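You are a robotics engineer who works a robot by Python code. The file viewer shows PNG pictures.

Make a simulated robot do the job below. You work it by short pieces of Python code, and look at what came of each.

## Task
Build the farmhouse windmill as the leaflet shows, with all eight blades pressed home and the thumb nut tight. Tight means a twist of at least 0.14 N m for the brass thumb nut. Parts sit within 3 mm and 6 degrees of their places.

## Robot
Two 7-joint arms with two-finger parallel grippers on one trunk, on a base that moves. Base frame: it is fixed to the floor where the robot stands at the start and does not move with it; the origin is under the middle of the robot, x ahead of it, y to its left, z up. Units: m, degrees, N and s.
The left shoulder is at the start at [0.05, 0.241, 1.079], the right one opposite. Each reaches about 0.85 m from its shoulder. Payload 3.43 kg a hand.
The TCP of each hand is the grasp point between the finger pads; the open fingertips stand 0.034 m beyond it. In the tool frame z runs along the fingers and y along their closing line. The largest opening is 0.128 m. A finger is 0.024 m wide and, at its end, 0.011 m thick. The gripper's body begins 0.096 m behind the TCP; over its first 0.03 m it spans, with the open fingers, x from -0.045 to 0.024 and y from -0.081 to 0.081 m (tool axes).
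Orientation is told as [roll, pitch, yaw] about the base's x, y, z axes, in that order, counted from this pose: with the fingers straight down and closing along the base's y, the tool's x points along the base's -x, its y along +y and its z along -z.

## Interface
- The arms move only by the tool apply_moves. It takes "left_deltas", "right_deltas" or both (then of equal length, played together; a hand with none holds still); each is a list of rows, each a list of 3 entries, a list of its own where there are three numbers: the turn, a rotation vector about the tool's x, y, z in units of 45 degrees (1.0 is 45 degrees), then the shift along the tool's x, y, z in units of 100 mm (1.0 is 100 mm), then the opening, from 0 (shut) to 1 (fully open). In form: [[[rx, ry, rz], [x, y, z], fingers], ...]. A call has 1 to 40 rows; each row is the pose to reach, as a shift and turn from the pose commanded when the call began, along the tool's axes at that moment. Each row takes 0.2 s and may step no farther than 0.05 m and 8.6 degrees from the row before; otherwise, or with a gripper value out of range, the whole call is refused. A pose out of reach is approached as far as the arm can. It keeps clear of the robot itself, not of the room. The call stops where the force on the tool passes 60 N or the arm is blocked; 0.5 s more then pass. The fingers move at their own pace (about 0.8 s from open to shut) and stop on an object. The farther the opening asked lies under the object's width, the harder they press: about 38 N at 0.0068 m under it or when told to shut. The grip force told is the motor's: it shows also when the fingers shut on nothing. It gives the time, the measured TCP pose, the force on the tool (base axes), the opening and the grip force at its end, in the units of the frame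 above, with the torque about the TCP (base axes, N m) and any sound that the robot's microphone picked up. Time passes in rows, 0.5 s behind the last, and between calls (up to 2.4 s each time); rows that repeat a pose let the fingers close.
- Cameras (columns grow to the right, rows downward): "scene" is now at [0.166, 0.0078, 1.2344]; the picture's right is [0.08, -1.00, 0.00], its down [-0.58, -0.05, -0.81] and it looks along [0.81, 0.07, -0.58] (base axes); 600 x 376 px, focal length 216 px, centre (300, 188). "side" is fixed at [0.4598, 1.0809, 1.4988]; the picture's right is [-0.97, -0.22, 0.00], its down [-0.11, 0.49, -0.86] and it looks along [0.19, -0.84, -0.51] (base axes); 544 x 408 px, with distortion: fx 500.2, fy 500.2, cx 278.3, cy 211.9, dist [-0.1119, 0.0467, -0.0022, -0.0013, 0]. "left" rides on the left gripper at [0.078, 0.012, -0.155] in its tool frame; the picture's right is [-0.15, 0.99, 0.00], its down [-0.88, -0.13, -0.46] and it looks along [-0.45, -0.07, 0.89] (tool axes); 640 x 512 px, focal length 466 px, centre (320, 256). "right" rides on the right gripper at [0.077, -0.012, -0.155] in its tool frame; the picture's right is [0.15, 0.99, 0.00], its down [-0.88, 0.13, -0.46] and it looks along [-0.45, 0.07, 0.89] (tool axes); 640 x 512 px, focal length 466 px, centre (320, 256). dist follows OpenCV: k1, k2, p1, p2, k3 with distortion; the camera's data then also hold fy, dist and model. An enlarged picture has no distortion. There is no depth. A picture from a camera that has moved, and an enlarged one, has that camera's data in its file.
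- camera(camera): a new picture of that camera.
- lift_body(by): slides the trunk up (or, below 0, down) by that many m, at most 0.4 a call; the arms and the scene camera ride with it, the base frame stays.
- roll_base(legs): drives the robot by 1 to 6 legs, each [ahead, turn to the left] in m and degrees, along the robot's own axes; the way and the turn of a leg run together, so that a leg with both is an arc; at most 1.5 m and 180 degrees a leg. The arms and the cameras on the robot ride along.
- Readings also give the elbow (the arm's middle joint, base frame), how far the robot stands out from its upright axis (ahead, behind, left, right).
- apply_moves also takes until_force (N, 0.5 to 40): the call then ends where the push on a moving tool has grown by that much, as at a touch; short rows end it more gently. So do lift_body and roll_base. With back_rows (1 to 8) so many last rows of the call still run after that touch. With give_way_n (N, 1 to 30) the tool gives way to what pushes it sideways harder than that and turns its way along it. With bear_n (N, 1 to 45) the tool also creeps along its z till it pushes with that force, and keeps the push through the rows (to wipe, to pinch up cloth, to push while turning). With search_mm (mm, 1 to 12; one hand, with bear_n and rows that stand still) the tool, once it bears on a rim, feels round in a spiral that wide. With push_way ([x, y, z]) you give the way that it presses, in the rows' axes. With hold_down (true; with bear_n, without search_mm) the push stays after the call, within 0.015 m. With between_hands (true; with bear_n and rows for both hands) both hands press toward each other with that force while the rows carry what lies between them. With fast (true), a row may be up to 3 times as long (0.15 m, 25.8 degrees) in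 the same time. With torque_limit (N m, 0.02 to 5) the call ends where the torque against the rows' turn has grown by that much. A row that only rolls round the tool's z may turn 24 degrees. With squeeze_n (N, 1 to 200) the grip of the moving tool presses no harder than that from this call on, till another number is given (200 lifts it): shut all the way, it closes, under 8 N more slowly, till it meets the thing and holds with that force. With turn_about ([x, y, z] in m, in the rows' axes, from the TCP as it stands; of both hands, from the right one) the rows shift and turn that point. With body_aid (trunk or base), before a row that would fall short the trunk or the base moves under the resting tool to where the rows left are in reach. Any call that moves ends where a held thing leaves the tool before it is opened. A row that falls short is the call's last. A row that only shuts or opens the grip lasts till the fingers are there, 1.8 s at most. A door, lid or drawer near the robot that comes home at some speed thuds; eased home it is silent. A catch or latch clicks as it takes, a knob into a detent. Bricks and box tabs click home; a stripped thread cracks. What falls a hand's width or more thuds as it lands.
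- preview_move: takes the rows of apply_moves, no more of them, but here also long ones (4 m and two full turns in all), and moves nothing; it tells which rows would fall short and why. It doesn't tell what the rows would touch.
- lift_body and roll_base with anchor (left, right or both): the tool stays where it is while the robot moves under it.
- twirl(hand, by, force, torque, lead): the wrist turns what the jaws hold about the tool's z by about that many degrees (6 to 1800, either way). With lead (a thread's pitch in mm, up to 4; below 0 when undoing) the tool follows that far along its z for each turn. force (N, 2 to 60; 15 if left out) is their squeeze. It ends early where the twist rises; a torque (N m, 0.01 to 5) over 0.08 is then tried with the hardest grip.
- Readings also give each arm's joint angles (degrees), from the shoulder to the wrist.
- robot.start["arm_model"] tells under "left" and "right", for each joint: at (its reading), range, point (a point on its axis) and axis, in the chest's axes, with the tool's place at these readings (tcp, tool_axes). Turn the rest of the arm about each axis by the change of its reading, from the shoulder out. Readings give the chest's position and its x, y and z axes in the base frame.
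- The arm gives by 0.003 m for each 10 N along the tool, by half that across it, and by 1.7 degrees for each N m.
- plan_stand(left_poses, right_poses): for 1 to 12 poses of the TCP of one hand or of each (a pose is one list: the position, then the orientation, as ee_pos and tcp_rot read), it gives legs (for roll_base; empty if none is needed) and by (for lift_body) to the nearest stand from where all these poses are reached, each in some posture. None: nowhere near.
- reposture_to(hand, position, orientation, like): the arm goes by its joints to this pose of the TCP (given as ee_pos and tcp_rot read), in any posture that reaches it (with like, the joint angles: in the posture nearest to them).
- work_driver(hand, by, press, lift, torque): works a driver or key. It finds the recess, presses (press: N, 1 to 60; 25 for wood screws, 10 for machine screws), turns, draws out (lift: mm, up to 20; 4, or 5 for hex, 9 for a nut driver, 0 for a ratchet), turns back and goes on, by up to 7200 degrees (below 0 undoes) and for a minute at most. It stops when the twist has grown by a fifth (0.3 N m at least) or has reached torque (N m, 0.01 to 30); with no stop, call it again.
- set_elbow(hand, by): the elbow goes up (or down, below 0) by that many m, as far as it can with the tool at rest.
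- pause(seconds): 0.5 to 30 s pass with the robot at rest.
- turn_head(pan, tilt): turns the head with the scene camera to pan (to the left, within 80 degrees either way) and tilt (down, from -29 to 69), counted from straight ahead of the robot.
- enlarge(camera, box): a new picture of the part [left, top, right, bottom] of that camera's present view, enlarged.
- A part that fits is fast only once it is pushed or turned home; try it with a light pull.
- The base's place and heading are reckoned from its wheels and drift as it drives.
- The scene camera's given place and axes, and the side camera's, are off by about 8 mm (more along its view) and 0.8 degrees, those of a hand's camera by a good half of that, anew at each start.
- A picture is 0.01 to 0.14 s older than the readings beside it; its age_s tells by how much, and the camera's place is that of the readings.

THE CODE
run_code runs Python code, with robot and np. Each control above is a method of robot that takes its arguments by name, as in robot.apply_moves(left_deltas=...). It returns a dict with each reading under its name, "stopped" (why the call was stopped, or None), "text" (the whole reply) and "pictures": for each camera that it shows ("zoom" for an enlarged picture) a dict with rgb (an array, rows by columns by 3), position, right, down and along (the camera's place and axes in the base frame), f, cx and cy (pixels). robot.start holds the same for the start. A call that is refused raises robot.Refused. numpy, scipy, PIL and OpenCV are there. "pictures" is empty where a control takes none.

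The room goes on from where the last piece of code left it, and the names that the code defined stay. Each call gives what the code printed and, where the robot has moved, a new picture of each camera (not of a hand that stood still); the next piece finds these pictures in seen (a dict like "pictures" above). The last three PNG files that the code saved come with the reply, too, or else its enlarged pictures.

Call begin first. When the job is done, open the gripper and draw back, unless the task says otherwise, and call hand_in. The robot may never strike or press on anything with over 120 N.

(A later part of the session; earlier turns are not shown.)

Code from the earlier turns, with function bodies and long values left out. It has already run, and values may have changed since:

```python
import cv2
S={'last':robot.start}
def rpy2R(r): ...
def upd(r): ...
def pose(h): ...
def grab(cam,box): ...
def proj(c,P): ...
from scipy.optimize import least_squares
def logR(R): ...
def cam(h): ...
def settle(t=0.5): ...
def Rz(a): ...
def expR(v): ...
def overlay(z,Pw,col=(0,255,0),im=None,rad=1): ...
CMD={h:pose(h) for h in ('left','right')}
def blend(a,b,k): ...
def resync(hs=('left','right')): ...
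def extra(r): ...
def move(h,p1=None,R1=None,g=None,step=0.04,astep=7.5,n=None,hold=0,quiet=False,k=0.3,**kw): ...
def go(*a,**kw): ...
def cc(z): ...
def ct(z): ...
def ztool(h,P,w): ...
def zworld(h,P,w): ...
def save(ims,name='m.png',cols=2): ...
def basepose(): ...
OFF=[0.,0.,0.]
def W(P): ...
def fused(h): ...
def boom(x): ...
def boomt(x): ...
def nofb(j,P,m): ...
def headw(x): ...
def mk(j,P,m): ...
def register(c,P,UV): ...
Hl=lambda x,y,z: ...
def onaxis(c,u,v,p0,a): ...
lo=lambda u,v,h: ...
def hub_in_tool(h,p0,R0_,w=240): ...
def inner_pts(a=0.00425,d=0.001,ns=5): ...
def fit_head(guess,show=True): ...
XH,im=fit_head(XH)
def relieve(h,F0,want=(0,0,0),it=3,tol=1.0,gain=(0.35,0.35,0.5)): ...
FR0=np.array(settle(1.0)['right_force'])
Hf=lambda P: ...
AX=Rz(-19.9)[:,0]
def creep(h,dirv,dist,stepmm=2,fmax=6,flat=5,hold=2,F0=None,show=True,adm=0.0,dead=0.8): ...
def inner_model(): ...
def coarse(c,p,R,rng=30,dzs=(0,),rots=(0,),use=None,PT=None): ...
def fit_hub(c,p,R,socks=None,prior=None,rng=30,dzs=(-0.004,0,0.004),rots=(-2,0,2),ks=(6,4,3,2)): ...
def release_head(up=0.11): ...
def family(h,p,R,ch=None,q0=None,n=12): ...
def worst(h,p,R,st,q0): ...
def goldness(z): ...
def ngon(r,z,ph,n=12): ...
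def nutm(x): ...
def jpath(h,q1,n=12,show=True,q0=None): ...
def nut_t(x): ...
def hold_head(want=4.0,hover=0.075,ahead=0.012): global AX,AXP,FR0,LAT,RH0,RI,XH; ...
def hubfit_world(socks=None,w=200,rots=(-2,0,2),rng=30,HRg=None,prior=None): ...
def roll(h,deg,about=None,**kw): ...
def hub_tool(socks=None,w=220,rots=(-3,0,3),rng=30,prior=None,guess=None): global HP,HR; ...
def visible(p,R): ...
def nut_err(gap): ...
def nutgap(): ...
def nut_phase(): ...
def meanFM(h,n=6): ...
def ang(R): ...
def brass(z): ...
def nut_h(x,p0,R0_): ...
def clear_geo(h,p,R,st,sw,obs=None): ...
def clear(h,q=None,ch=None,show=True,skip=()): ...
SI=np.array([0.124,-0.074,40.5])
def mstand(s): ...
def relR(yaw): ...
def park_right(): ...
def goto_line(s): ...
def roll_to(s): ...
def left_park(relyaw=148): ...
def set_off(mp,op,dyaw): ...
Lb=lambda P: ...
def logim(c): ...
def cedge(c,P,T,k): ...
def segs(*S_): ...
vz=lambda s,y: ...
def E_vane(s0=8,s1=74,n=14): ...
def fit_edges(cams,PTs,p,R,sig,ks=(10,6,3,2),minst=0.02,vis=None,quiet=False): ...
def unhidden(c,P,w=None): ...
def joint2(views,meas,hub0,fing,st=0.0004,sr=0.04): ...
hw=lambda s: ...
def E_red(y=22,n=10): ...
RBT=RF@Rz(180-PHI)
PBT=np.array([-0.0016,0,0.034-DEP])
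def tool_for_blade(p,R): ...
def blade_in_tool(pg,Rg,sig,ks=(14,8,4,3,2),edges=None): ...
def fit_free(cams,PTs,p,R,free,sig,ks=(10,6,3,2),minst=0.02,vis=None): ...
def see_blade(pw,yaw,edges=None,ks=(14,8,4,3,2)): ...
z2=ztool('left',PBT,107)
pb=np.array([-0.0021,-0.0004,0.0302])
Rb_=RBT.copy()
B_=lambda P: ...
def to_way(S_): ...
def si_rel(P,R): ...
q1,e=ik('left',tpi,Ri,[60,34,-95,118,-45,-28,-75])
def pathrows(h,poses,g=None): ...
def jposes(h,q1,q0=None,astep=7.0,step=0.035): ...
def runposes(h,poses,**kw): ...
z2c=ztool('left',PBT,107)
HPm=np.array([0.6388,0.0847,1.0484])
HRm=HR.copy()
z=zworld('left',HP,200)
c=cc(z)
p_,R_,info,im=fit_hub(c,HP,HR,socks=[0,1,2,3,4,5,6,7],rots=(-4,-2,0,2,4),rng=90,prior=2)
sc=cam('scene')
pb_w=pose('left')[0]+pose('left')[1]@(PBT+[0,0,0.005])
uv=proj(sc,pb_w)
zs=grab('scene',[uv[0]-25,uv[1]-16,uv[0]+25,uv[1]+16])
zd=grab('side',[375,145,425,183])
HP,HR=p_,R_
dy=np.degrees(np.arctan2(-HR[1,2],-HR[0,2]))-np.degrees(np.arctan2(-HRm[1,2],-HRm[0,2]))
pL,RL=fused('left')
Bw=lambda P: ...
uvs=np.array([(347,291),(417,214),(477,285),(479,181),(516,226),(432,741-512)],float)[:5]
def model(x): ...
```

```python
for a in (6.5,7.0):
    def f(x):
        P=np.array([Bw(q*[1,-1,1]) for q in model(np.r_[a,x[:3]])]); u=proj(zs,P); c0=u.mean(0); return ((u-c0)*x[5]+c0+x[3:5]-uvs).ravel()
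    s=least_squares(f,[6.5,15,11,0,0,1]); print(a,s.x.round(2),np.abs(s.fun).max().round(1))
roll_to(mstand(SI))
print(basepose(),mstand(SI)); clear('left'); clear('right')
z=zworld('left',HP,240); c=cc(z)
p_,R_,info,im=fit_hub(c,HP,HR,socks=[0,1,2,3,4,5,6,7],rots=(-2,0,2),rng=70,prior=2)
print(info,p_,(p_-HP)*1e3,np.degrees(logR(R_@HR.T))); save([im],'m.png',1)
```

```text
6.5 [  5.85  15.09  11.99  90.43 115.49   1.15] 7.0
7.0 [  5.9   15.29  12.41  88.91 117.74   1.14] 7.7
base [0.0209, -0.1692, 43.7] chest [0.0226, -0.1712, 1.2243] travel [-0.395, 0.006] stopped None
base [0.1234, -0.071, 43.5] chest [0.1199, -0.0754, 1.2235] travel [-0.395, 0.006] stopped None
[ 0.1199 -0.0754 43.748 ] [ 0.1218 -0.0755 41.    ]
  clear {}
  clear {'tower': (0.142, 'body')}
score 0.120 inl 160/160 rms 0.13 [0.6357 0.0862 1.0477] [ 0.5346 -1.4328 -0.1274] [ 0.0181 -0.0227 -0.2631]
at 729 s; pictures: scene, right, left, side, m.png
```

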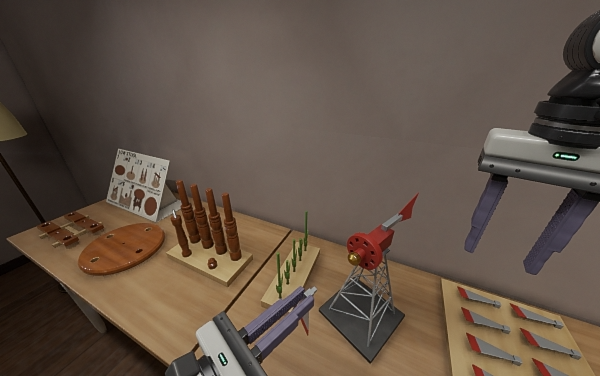

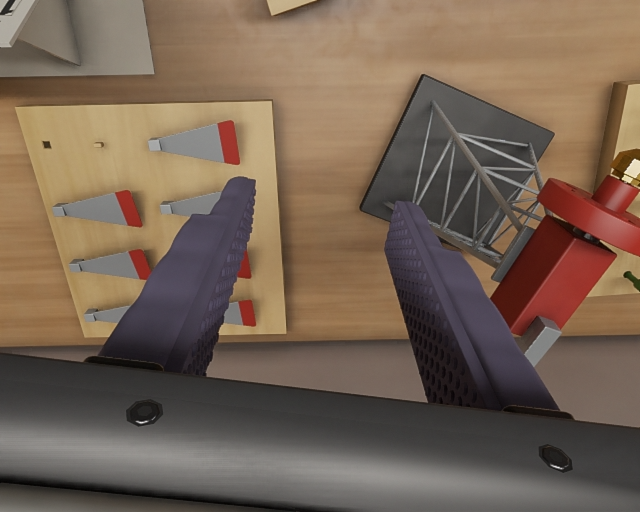

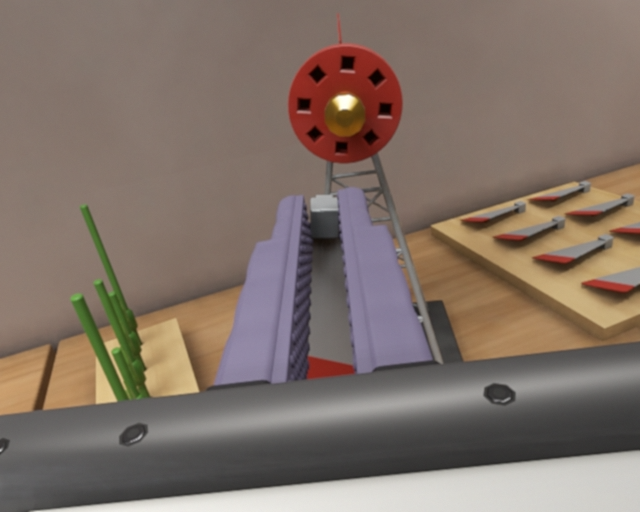

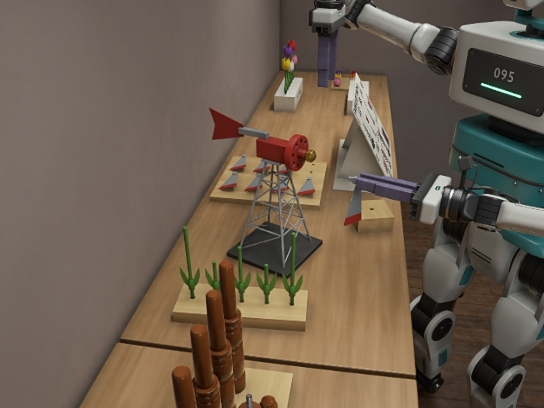

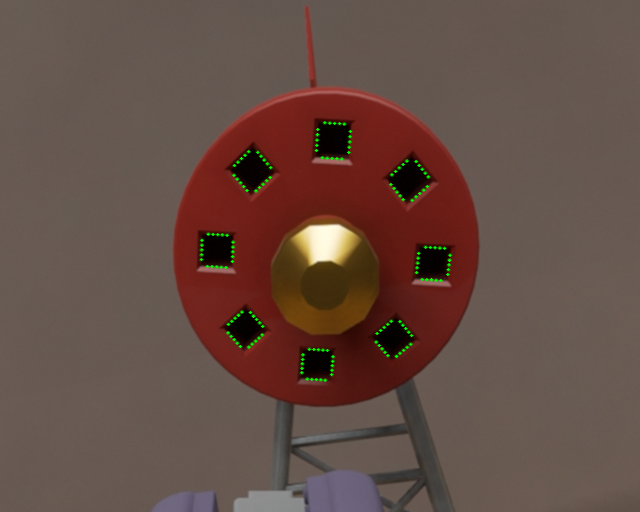

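```python
HP,HR=p_,R_
def head_from_hub():
    global XH
    yaw=np.degrees(np.arctan2(-HR[1,2],-HR[0,2])); XH=np.r_[HP[:2]+Rz(yaw)[:2,0]*0.0628,1.0658,yaw]; print('  head guess',XH.round(4))
def take_head():
    R=rpy2R([0,0,XH[3]])
    go('right',XH[:3]+Rz(XH[3])@[-0.012,-0.10,0.118],R,g=0.45,step=0.035)
    hold_head()
head_from_hub(); set_off(HPm,HP,0.3)
take_head()
print(XH, Hf(HP)); clear('right')
```

```text
head guess [  0.6948   0.065    1.0658 -19.7182]
  OFF [-0.0016  0.0019  0.3   ]
fit n=82 inl=80 med=0.06
head [  0.6947   0.0655   1.0639 -19.554 ]
  servo err mm [-0.4 -0.1 -0.5] deg [ 0.24 -0.14 -0.07]
  right width 0.0358
  right net force [1.  0.3 3.1] M [-0.04, 0.01, 0.0]
[  0.6947   0.0655   1.0639 -19.554 ] [-62.5  -0.2 -16.2]
  clear {'tower': (0.019, 'wrist')}
at 746 s; pictures: scene, right, side, h.png
```

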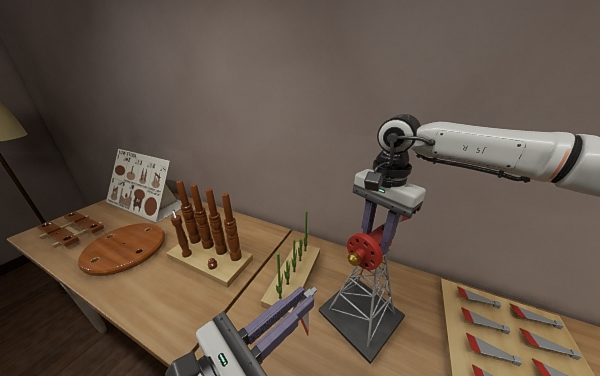

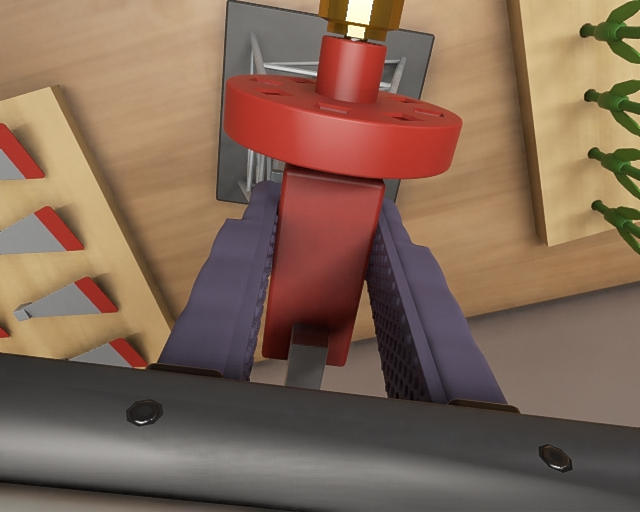

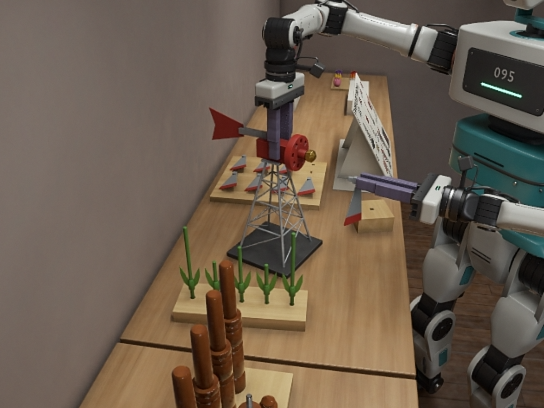

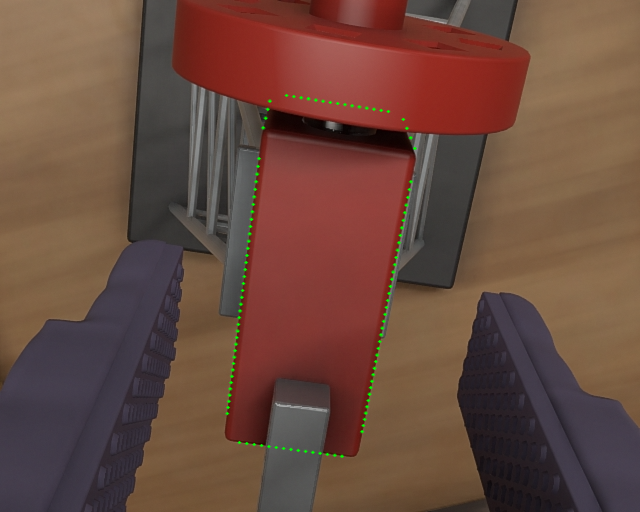

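```python
LP=0.027
E_peg=[((-4,-3,-27),(-4,3,-27),9),((-4,4,-24.2),(-4,4,-26),3),((-4,-4,-24.2),(-4,-4,-26),3)]
def peg_fit(pb,Rb_,show=True):
    z=ztool('left',pb+[0,0,0.008],107); c=ct(z)
    p,R,info,ims=fit_free([c],[segs(*E_peg,((6.9,-4,-0.44),(6.9,4,-0.44),0))],pb,Rb_,[0,1,5],[.002,.002,2],ks=(7,4,3,2),minst=0.012)
    print('  peg',info,(p*1e3).round(2),np.degrees(logR(R@RBT.T)).round(2)); return p,R,ims[0],z
PB,RB,im,z=peg_fit(pb+[0.0008,0.0002,0],Rb_)
c=ct(z); o=z['rgb'].copy()
for P in [(6.5,0,-0.4),(-6.5,0,-14.6),(-6.3,0,-0.3),(0,6.5,-0.5),(0,-6.5,-0.5),(-6,6.5,-14),(-6,-6.5,-14)]: overlay(c,PB+RB@(np.array(P)*1e-3),im=im,col=(255,0,255),rad=1.5)
def sock_err(pt,Rt_,k,gap):
    """tool-frame shift and turn that put the peg gap m before socket k"""
    Rs=Rt_@Rz(45*k); ps=pt+Rs@[0.029,0,LP+gap]; dR=Rs@RB.T; dp=ps-dR@PB
    tip=PB+RB@[0,0,-LP]; e=Rs.T@(tip-(pt+Rs@[0.029,0,0]))
    return dp,dR,e,np.degrees(logR(Rs.T@RB))
def aim(k,gap,socks=None,gain=1.0,move_=True,w=230,rots=(-2,0,2),rng=25,prior=1.0,step=0.015,**kw):
    pt,Rt_,info,im,R=hub_tool(socks=socks,w=w,rots=rots,rng=rng,prior=prior)
    dp,dR,e,er=sock_err(pt,Rt_,k,gap); print('  hub',info,'ang %.1f'%ang(HR),'| peg radial,tang,gap',(e*1e3).round(2),'rot',er.round(2))
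    if move_:
        p0,R0_=CMD['left']; go('left',p0+R0_@dp*gain,R0_@expR(logR(dR)*gain),k=0,step=step,astep=4,hold=1,**kw); settle()
    return e,er,im
e,er,im2=aim(4,0.05,socks=list(range(8)),prior=2,move_=False)
save([im,im2])
```

```text
peg n 15/15 inl 15 med 0.08 [-1.19 -0.01 30.2 ] [ 0.    0.   -0.61]
  hub score 0.120 inl 160/160 rms 0.13 ang -11.2 | peg radial,tang,gap [ -5.69  -8.21 128.9 ] rot [-2.99 -0.68  2.43]
at 746 s; pictures: m.png
```

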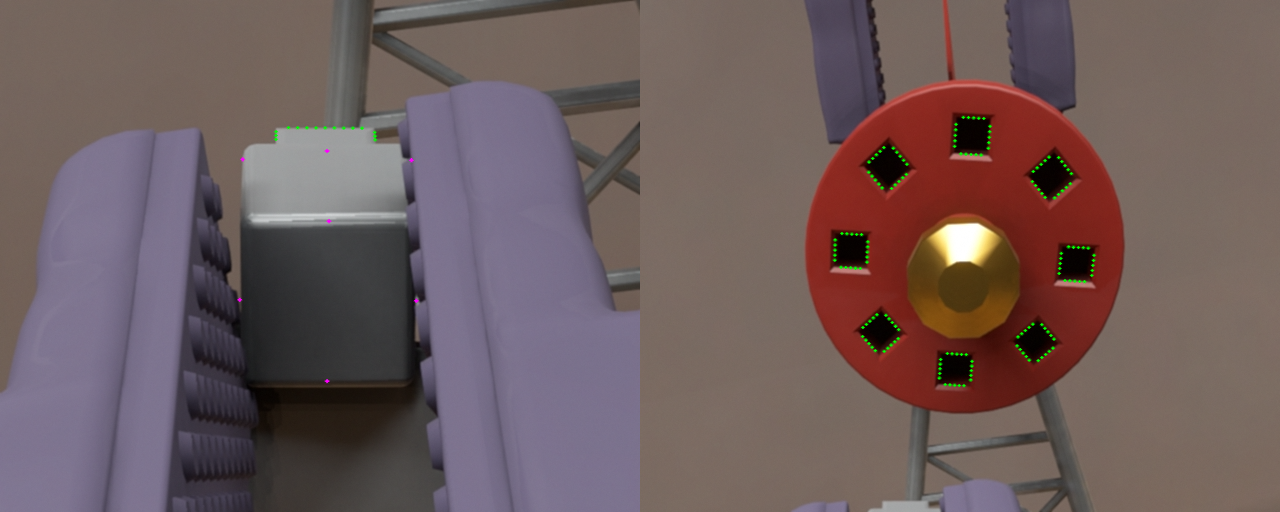

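```python
RB=RBT.copy()
FL0=np.array(settle(1.0)['left_force'])
e,er,im1=aim(4,0.055,socks=list(range(8)),prior=2,step=0.025)
e,er,im2=aim(4,0.030,socks=[0,1,2,3,5,6,7],prior=2)
e,er,im3=aim(4,0.010,socks=[0,1,2,6,7],w=280,prior=1,step=0.008)
e,er,im4=aim(4,0.010,socks=[0,1,2,6,7],w=300,prior=1,move_=False)
z=ztool('left',PB+[0,0,0.03],140); print(np.array(S['last']['left_force'])-FL0,S['last']['left_joint angles'])
save([im2,im3,im4,z['rgb']])
```

```text
hub score 0.120 inl 160/160 rms 0.13 ang -11.2 | peg radial,tang,gap [ -5.57  -7.9  128.97] rot [-3.11 -0.63  1.81]
  hub score 0.120 inl 140/140 rms 0.13 ang -11.2 | peg radial,tang,gap [-0.77 -1.39 56.79] rot [-0.1   0.   -0.04]
  hub score 0.120 inl 100/100 rms 0.11 ang -11.2 | peg radial,tang,gap [ 0.34  0.41 28.38] rot [ 0.38 -0.11 -0.06]
  hub score 0.120 inl 100/100 rms 0.13 ang -11.3 | peg radial,tang,gap [ 0.95  0.04 10.16] rot [ 0.02 -0.29 -0.05]
[ 0.3 -0.2 -0.1] [70.0, 17.8, -106.2, 100.6, -55.0, -30.9, -56.6]
at 752 s; pictures: scene, left, side, m.png
```

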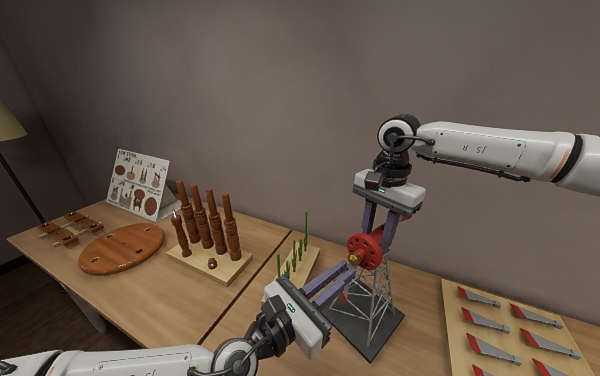

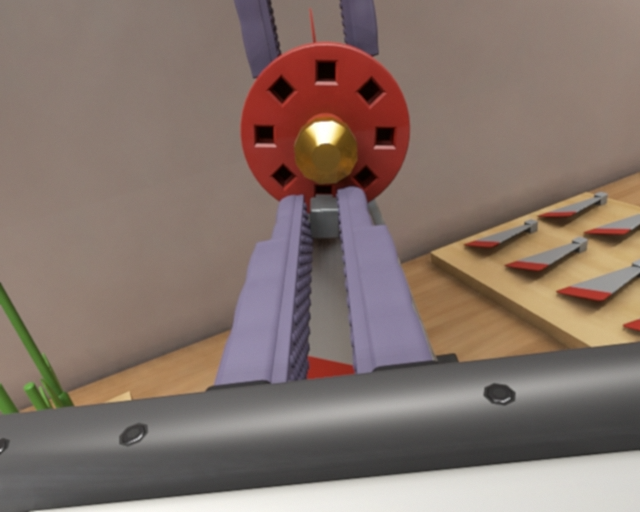

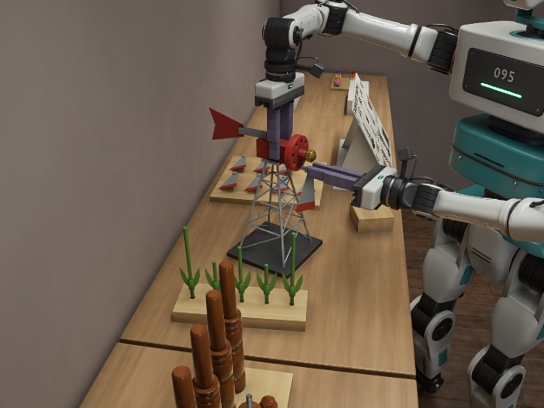

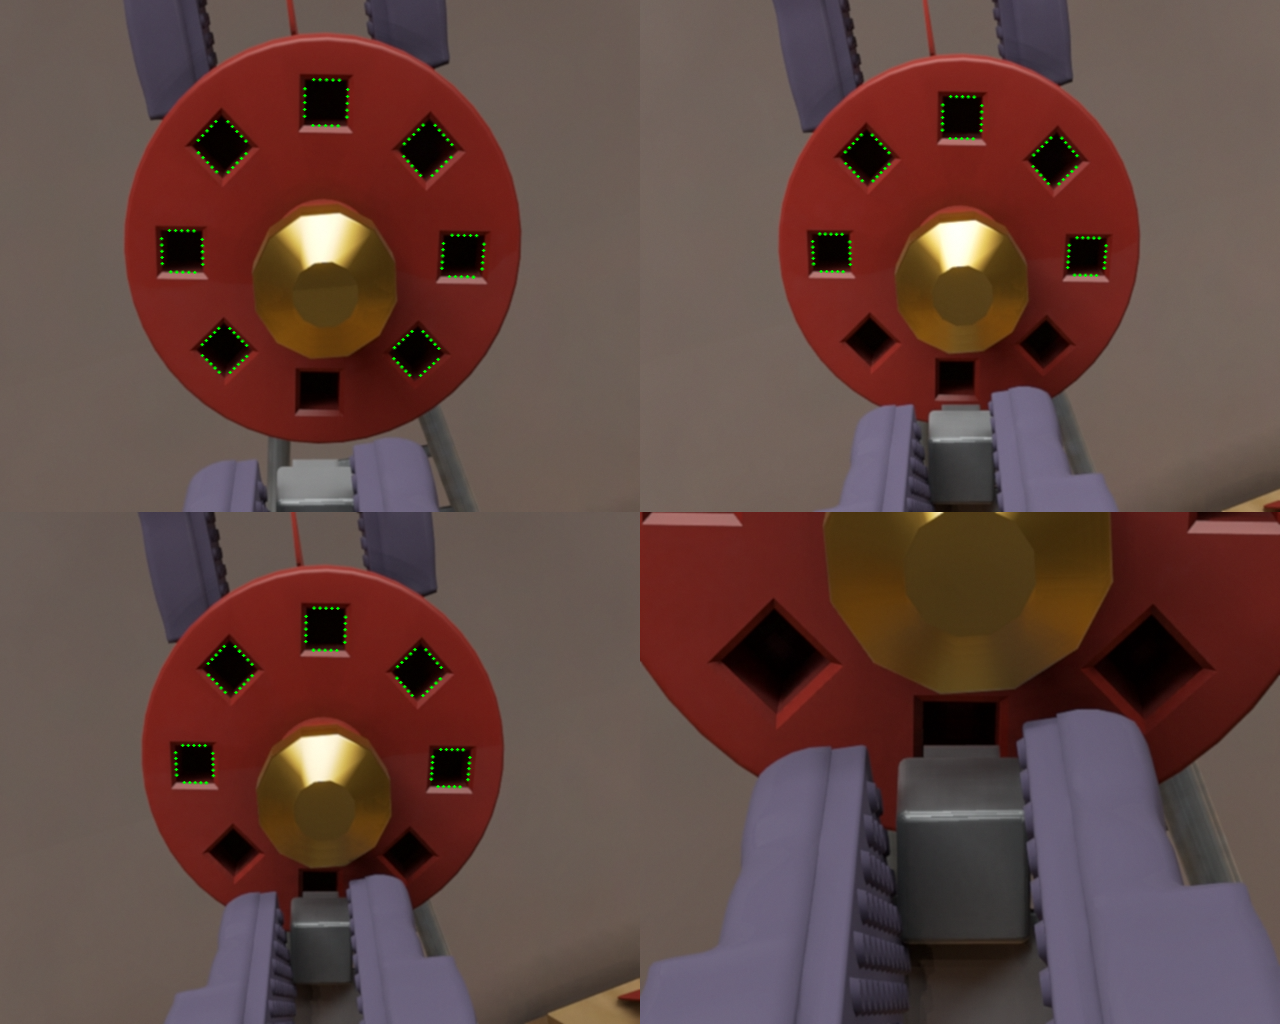

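```python
SK=[0,1,2,6,7]
e,er,im1=aim(4,0.005,socks=SK,w=300,prior=1,step=0.004)
e,er,im2=aim(4,0.0025,socks=SK,w=300,prior=1,step=0.004)
e,er,im3=aim(4,0.0025,socks=SK,w=300,prior=1,move_=False)
z=ztool('left',PB+[0,0,0.03],107); print(np.array(S['last']['left_force'])-FL0)
zd=grab('side',[285,140,335,190])
save([z['rgb'],cv2.resize(zd['rgb'],(640,512))])
```

```text
hub score 0.120 inl 100/100 rms 0.13 ang -11.3 | peg radial,tang,gap [ 0.95  0.03 10.17] rot [ 0.04 -0.29 -0.05]
  hub score 0.120 inl 100/100 rms 0.12 ang -11.2 | peg radial,tang,gap [0.07 0.1  5.09] rot [-0.02 -0.02  0.27]
  hub score 0.120 inl 100/100 rms 0.14 ang -11.3 | peg radial,tang,gap [-0.07  0.72  2.99] rot [-0.03 -0.05  0.28]
[-0.7  0.1  0.3]
at 754 s; pictures: scene, left, side, m.png
```

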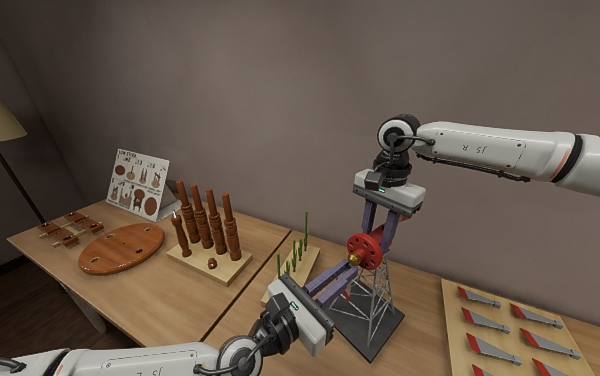

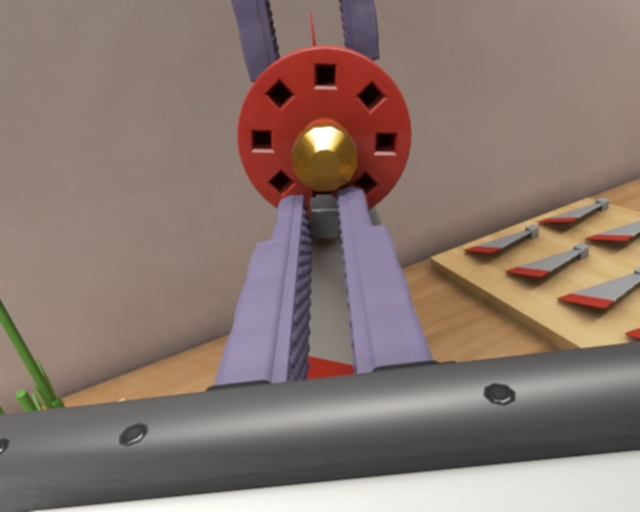

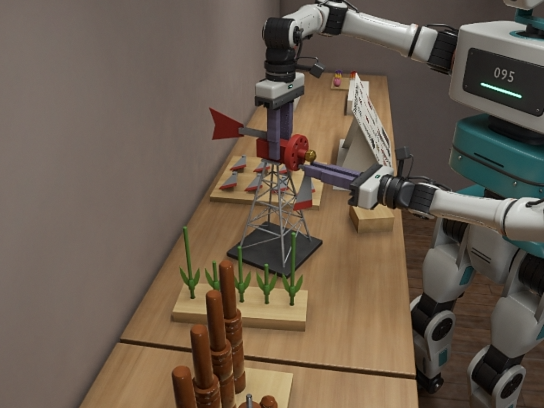

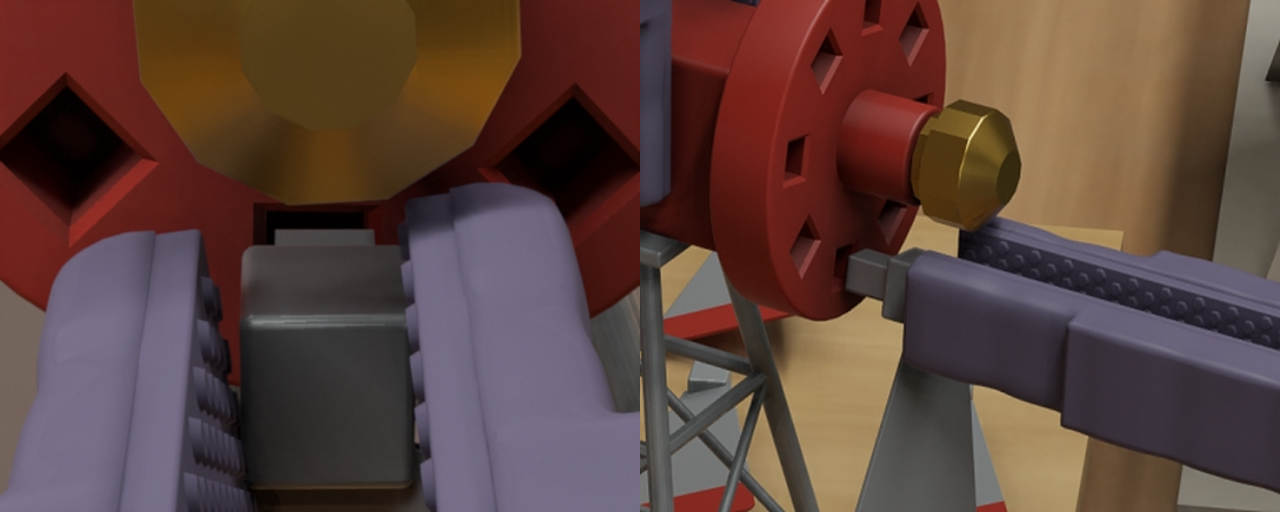

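```python
def feed(k,gap_end,socks,stepmm=1.5,fmax=6,flat=4,n=14,lat=0.6,adm=0.15,w=300):
    """advance with a look at each step; before the mouth steer by sight, inside by feel"""
    for i in range(n):
        r=settle(0.5); extra(r); F=np.array(r['left_force'])-FL0; Fr=np.array(r['right_force'])-FR0
        pt,Rt_,info,im,R=hub_tool(socks=socks,w=w,rots=(-1.5,0,1.5),rng=16,prior=1.0)
        dp,dR,e,er=sock_err(pt,Rt_,k,0); Ft=R.T@F; nrm=-Rt_[:,2]
        print('  peg',(e*1e3).round(1),'rot',er.round(1),'ang %.1f'%ang(HR),'F tool',Ft.round(1),'R ax %.1f'%(Fr@AX),'w',r['left_gripper_width'],info[11:23])
        if e[2]<=gap_end+0.0004 or -Ft[2]>fmax or np.hypot(Ft[0],Ft[1])>flat: break
        dl=dp-nrm*(dp@nrm)
        if e[2]<-0.0015:
            fl=Ft*[1,1,0]; nl=np.linalg.norm(fl); dl=fl/max(nl,1e-6)*min(max(0,nl-0.8)*adm,0.6)*1e-3
        else: dl=dl*lat
        d=dl+nrm*min(stepmm*1e-3,e[2]-gap_end); p0,R0_=CMD['left']; go('left',p0+R0_@d,R0_,k=0,hold=1)
    return e,Ft,im
e,Ft,im=feed(4,-0.008,SK)
z=ztool('left',PB+[0,0,0.03],107); zd=grab('side',[285,140,335,190])
save([z['rgb'],cv2.resize(zd['rgb'],(640,512))])
```

```text
peg [-0.1  0.7  3. ] rot [-0.   0.   0.3] ang -11.2 F tool [-0.8  0.9 -0. ] R ax -0.4 w 0.0135  inl 100/100
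  peg [-0.   0.   1.1] rot [ 0.  -0.1  0.3] ang -11.3 F tool [ 0.5 -0.2 -0.1] R ax -0.1 w 0.0134  inl 100/100
  peg [-0.1  0.1 -0.3] rot [ 0.1 -0.   0.3] ang -11.2 F tool [0.  0.1 0.5] R ax 0.3 w 0.0135  inl 100/100
  peg [-0.1  0.2 -1.6] rot [0.  0.  0.3] ang -11.2 F tool [ 0.   0.4 -0.7] R ax 0.4 w 0.0134  inl 100/100
  peg [-0.3 -0.1 -2.9] rot [0.  0.  0.7] ang -12.1 F tool [-1.1 -0.3 -0.2] R ax 0.9 w 0.0134  inl 100/100
  peg [-0.4 -0.2 -4.9] rot [ 0.3 -1.1 -0.4] ang -10.9 F tool [-2.1 -0.  -0.9] R ax -0.0 w 0.0135  inl 100/100
  peg [-0.3 -0.2 -6. ] rot [ 0.2 -1.4 -0.2] ang -11.1 F tool [-1.1  0.1 -0.5] R ax 0.6 w 0.0135  inl 100/100
  peg [-0.3 -0.2 -7.9] rot [ 0.4 -1.3 -1.3] ang -10.1 F tool [-1.   0.2 -0.3] R ax -0.2 w 0.0135  inl 100/100
at 763 s; pictures: scene, left, side, m.png
```

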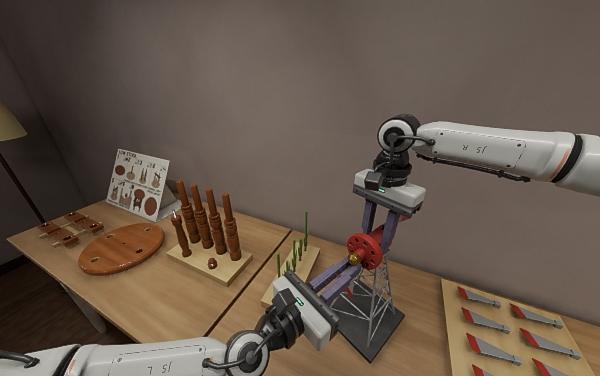

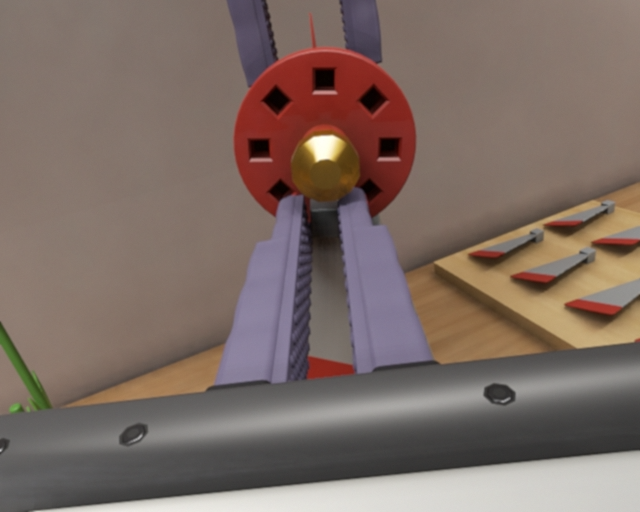

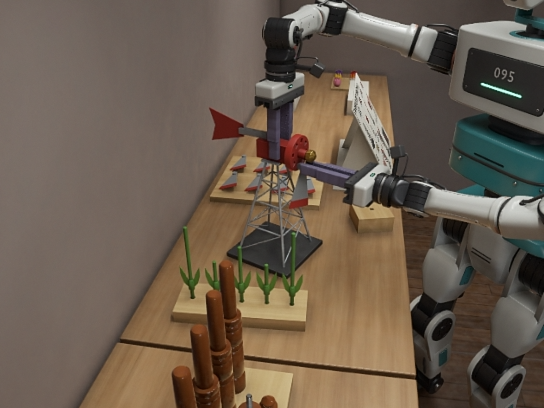

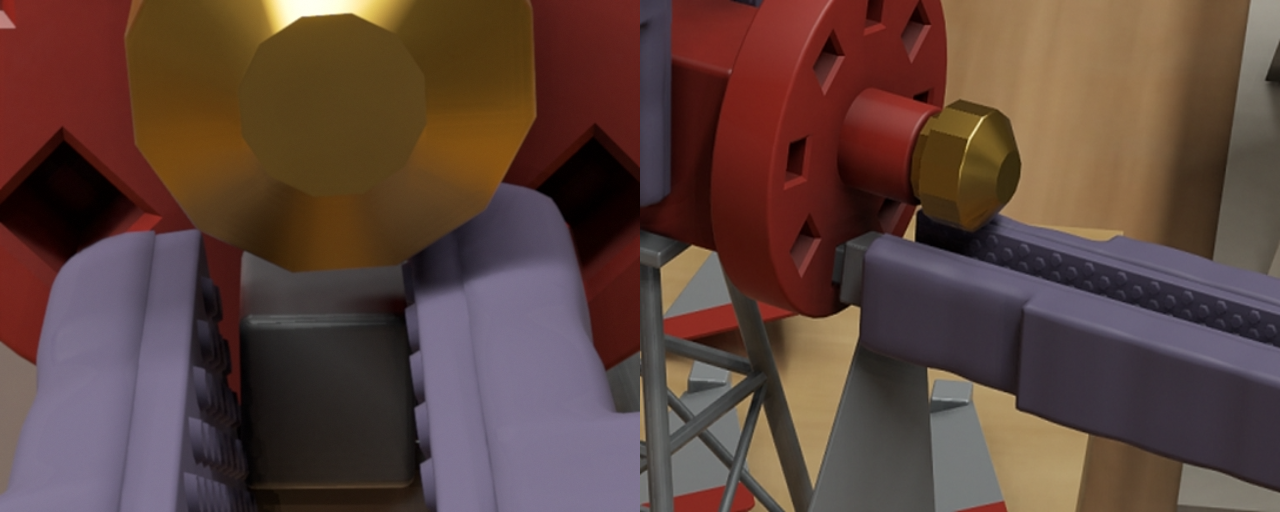

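```python
e,Ft,im=feed(4,-0.0135,SK,stepmm=1.0,fmax=8,n=9)
z=ztool('left',PB+[0,0,0.03],107); zd=grab('side',[285,140,335,190])
save([z['rgb'],cv2.resize(zd['rgb'],(640,512))])
```

```text
peg [-0.4 -0.2 -8. ] rot [ 0.1 -1.1 -1.2] ang -10.1 F tool [-0.8  0.2 -0.8] R ax 0.9 w 0.0135  inl 100/100
  peg [-0.2 -0.1 -8.5] rot [-0.3 -0.7  0.9] ang -12.2 F tool [-0.2  1.  -1. ] R ax 0.1 w 0.0135  inl 100/100
  | heard: snap
  peg [ -0.1   0.  -10.5] rot [ 0.1 -0.6 -1.2] ang -10.1 F tool [-1.3 -0.3 -0.3] R ax -0.5 w 0.0135  inl 100/100
  peg [ -0.1   0.1 -10.6] rot [ 0.2 -0.5 -1.2] ang -10.2 F tool [ 0.7  0.4 -3.4] R ax 0.2 w 0.0135  inl 100/100
  peg [ -0.1   0.1 -10.6] rot [ 0.3 -0.4 -1.1] ang -10.2 F tool [ 0.2  0.3 -2.6] R ax 0.9 w 0.0135  inl 100/100
  peg [ -0.1   0.1 -10.6] rot [ 0.3 -0.5 -1.1] ang -10.2 F tool [ 0.2  1.  -1.7] R ax 1.0 w 0.0135  inl 100/100
  peg [  0.2   0.1 -10.7] rot [ 0.2 -0.9 -1. ] ang -10.3 F tool [-0.3 -0.5 -5.5] R ax 0.8 w 0.0135  inl 100/100
  peg [  0.4   0.  -10.9] rot [ 0.2 -1.5 -1.1] ang -10.2 F tool [-0.7  0.5 -7.6] R ax 2.8 w 0.0135  inl 100/100
  peg [  0.5   0.  -10.9] rot [ 0.2 -1.7 -1.2] ang -10.2 F tool [-0.6 -0.2 -8.9] R ax 2.8 w 0.0135  inl 100/100
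at 772 s; pictures: scene, left, side, m.png
```

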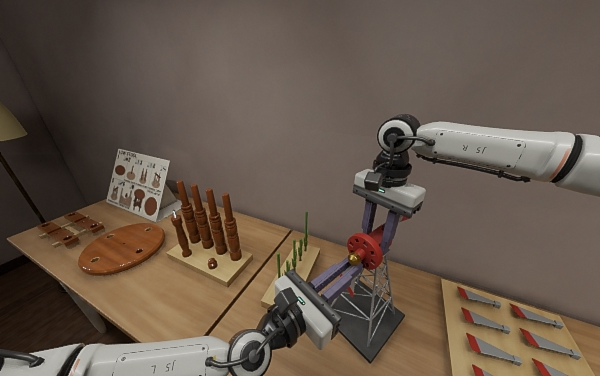

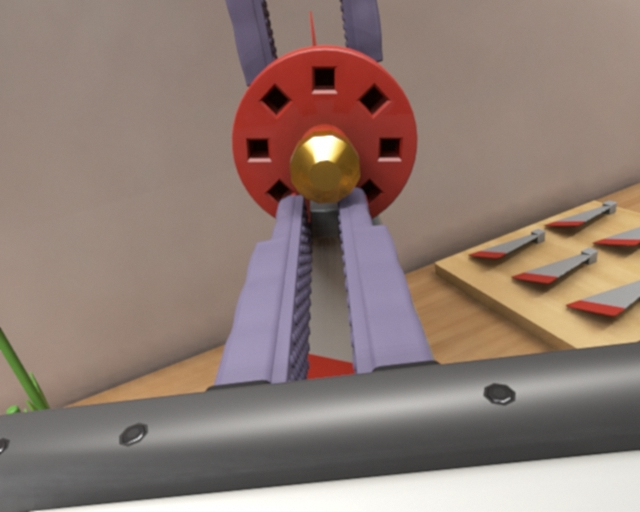

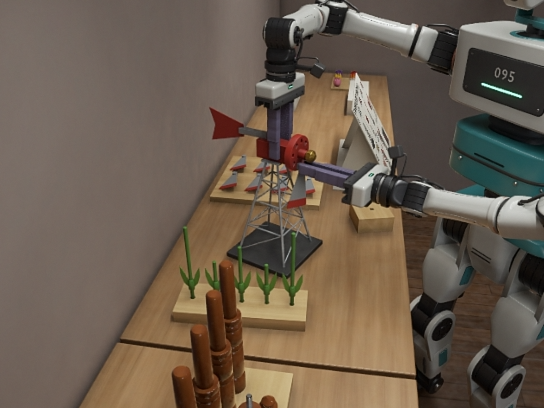

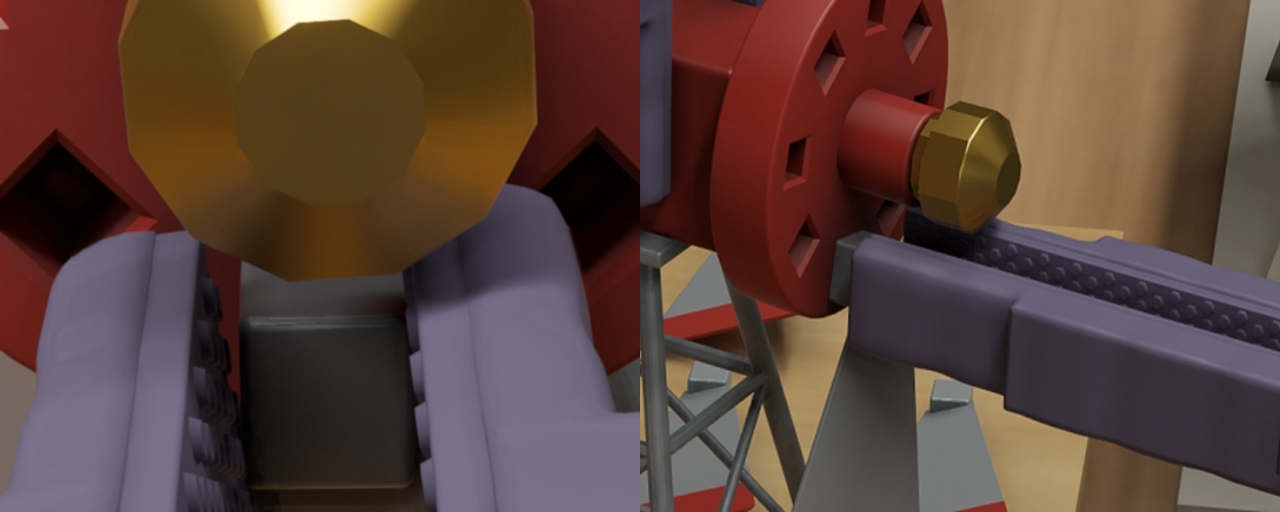

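```python
def look_gap(k,socks,w=300):
    r=settle(0.8); extra(r); F=np.array(r['left_force'])-FL0
    pt,Rt_,info,im,R=hub_tool(socks=socks,w=w,rots=(-1.5,0,1.5),rng=16,prior=1.0); dp,dR,e,er=sock_err(pt,Rt_,k,0); Ft=R.T@F
    print('  peg',(e*1e3).round(1),'rot',er.round(1),'ang %.1f'%ang(HR),'F tool',Ft.round(1),'hub',Hf(HP),info[11:23]); return e,Ft,pt,Rt_,im
for i in range(9):
    p0,R0_=CMD['left']; go('left',p0-R0_[:,2]*(0.0015 if i<3 else 0.001),R0_,k=0,hold=1)
    e,Ft,pt,Rt_,im=look_gap(4,SK)
    if Ft[2]>2.5 or e[2]>-0.0085: break
```

```text
peg [  0.5   0.  -10.8] rot [ 0.2 -1.8 -1.2] ang -10.1 F tool [ 1.2  1.5 -5.1] hub [-63.4  -0.3 -16.7]  inl 100/100
  peg [  0.5   0.1 -10.8] rot [ 0.3 -1.8 -1.2] ang -10.2 F tool [-0.4  0.2 -2.7] hub [-63.4  -0.3 -16.9]  inl 100/100
  peg [  0.4   0.1 -10.6] rot [ 0.2 -1.5 -1.2] ang -10.1 F tool [-0.2  0.2  0.4] hub [-63.5  -0.5 -16.5]  inl 100/100
  peg [  0.3   0.1 -10.7] rot [ 0.2 -1.3 -1.2] ang -10.1 F tool [-0.5  0.8  0.4] hub [-64.   -0.4 -16.1]  inl 100/100
  peg [ -0.2   0.1 -10.5] rot [ 0.1 -0.2 -1. ] ang -10.4 F tool [ 2.2  2.9 -0.4] hub [-64.6   0.1 -16.7]  inl 100/100
  peg [ -0.3   0.  -10.5] rot [ 0.2  0.1 -0.9] ang -10.5 F tool [0.9 2.1 0.6] hub [-64.4  -0.  -16.2]  inl 100/100
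  peg [ -0.3   0.  -10.4] rot [ 0.2  0.3 -0.9] ang -10.4 F tool [-0.2  0.9  2.6] hub [-64.7  -0.  -16.3]  inl 100/100
at 781 s; pictures: scene, side, 1090_zoom.png, 1093_zoom.png, 1096_zoom.png
```

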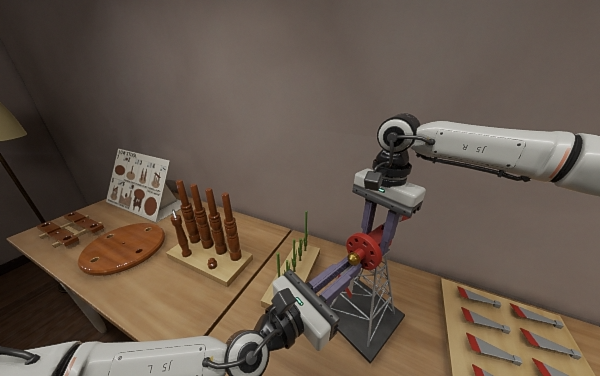

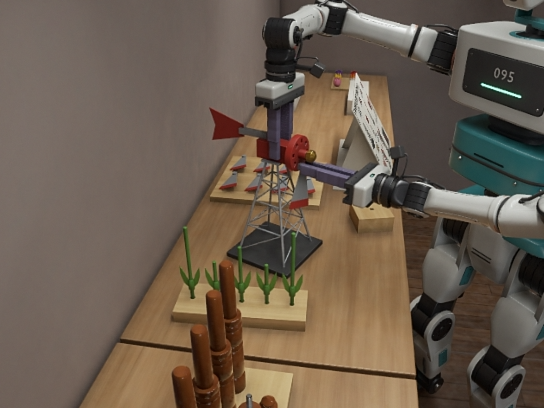

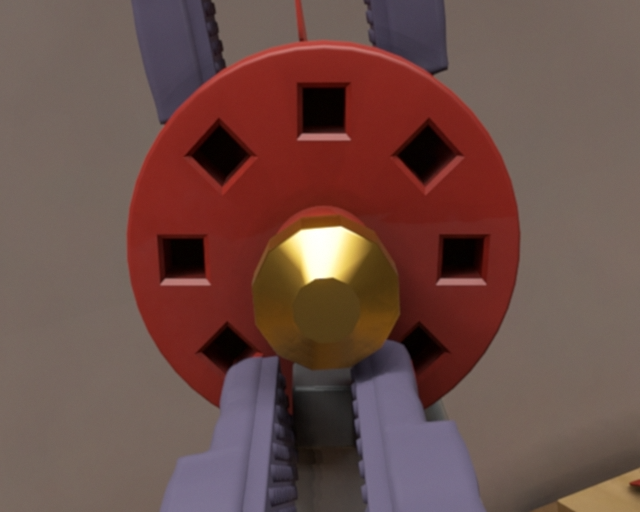

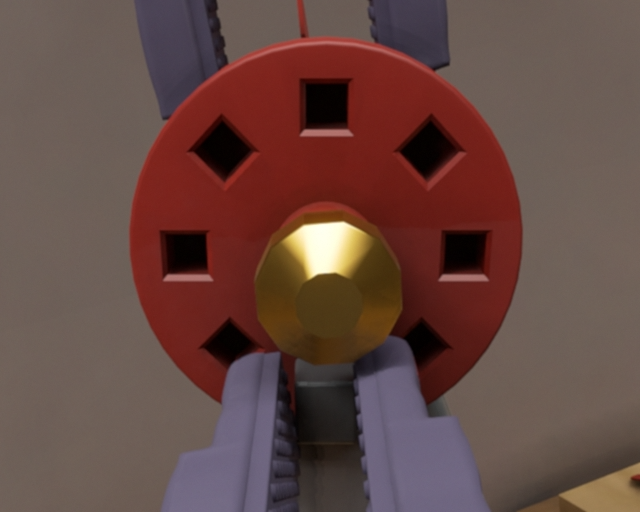

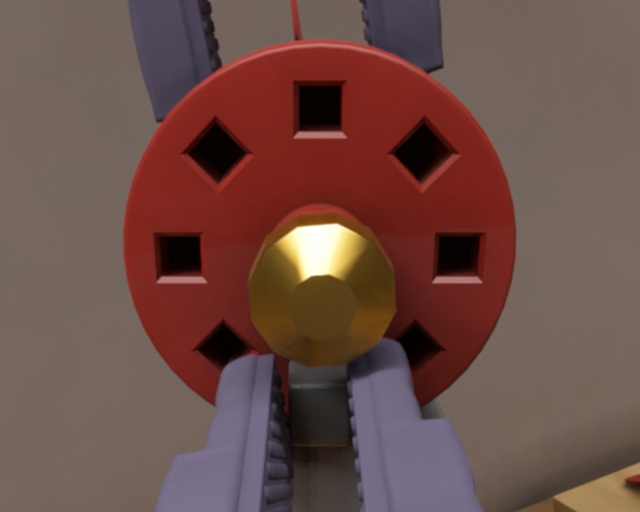

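```python
def turn_rotor(deg,pt,Rt_,per=3.0,chunk=15,fmax=5,socks=None,k=None):
    """turn the rotor by the gripped blade; deg about the hub's outward normal"""
    p0,R0_=CMD['left']; c=p0+R0_@pt; n=R0_@Rt_[:,2]; done=0
    while abs(done-deg)>1e-6:
        s=np.clip(deg-done,-chunk,chunk); m=int(np.ceil(abs(s)/per)); ps=[]
        p0,R0_=CMD['left']
        for i in range(1,m+1):
            Q=expR(n*np.radians(s*i/m)); ps.append((c+Q@(p0-c),Q@R0_))
        r=upd(robot.apply_moves(left_deltas=pathrows('left',ps+[ps[-1]]))); extra(r); CMD['left']=ps[-1]; done+=s
        F=np.array(r['left_force'])-FL0; print('  turned',round(done,1),'F',F.round(1),'M',r['left_moment'],'q',np.round(r['left_joint angles']))
        if r['stopped'] or np.linalg.norm(pose('left')[0]-ps[-1][0])>0.005: resync(('left',)); raise RuntimeError('turn fell short')
        nf=np.linalg.norm(F)
        if nf>1.8:
            d=F/nf*min((nf-1)*0.25,1.0)*1e-3; c=c+d; go('left',CMD['left'][0]+d,k=0,hold=1)
        if nf>fmax: raise RuntimeError('force')
p0,R0_=CMD['left']; go('left',p0+R0_[:,2]*0.002,R0_,k=0,hold=1)
e,Ft,pt,Rt_,im=look_gap(4,SK)
a=ang(HR); turn_rotor(-a,pt,Rt_); HR=HR@Rz(-a)
e,Ft,pt,Rt_,im=look_gap(4,SK)
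move('left',g=0.17,hold=3,k=0,quiet=True)
p0,R0_=CMD['left']; go('left',p0-R0_[:,2]*0.012,R0_,k=0,step=0.006); go('left',p0-R0_[:,2]*0.06,R0_,k=0,step=0.015)
settle(1.0); z=zworld('left',HP+[0,0,-0.03],300); zd=grab('side',[270,130,350,210])
save([z['rgb'],cv2.resize(zd['rgb'],(640,512))])
```

```text
peg [ -0.3  -0.  -10.5] rot [ 0.1  0.2 -0.9] ang -10.4 F tool [-0.3  1.6 -0.3] hub [-64.3   0.8 -16.3]  inl 100/100
  turned 10.4 F [ 0.5 -1.9 -0.8] M [0.08, 0.01, -0.06] q [  67.   15. -103.   97.  -54.  -29.  -49.]
  peg [ -0.3  -0.  -10.6] rot [-0.   0.5 -1. ] ang 0.1 F tool [2.1 1.  0.3] hub [-63.9  -0.2 -15.8]  inl 100/100
at 790 s; pictures: scene, left, side, m.png
```

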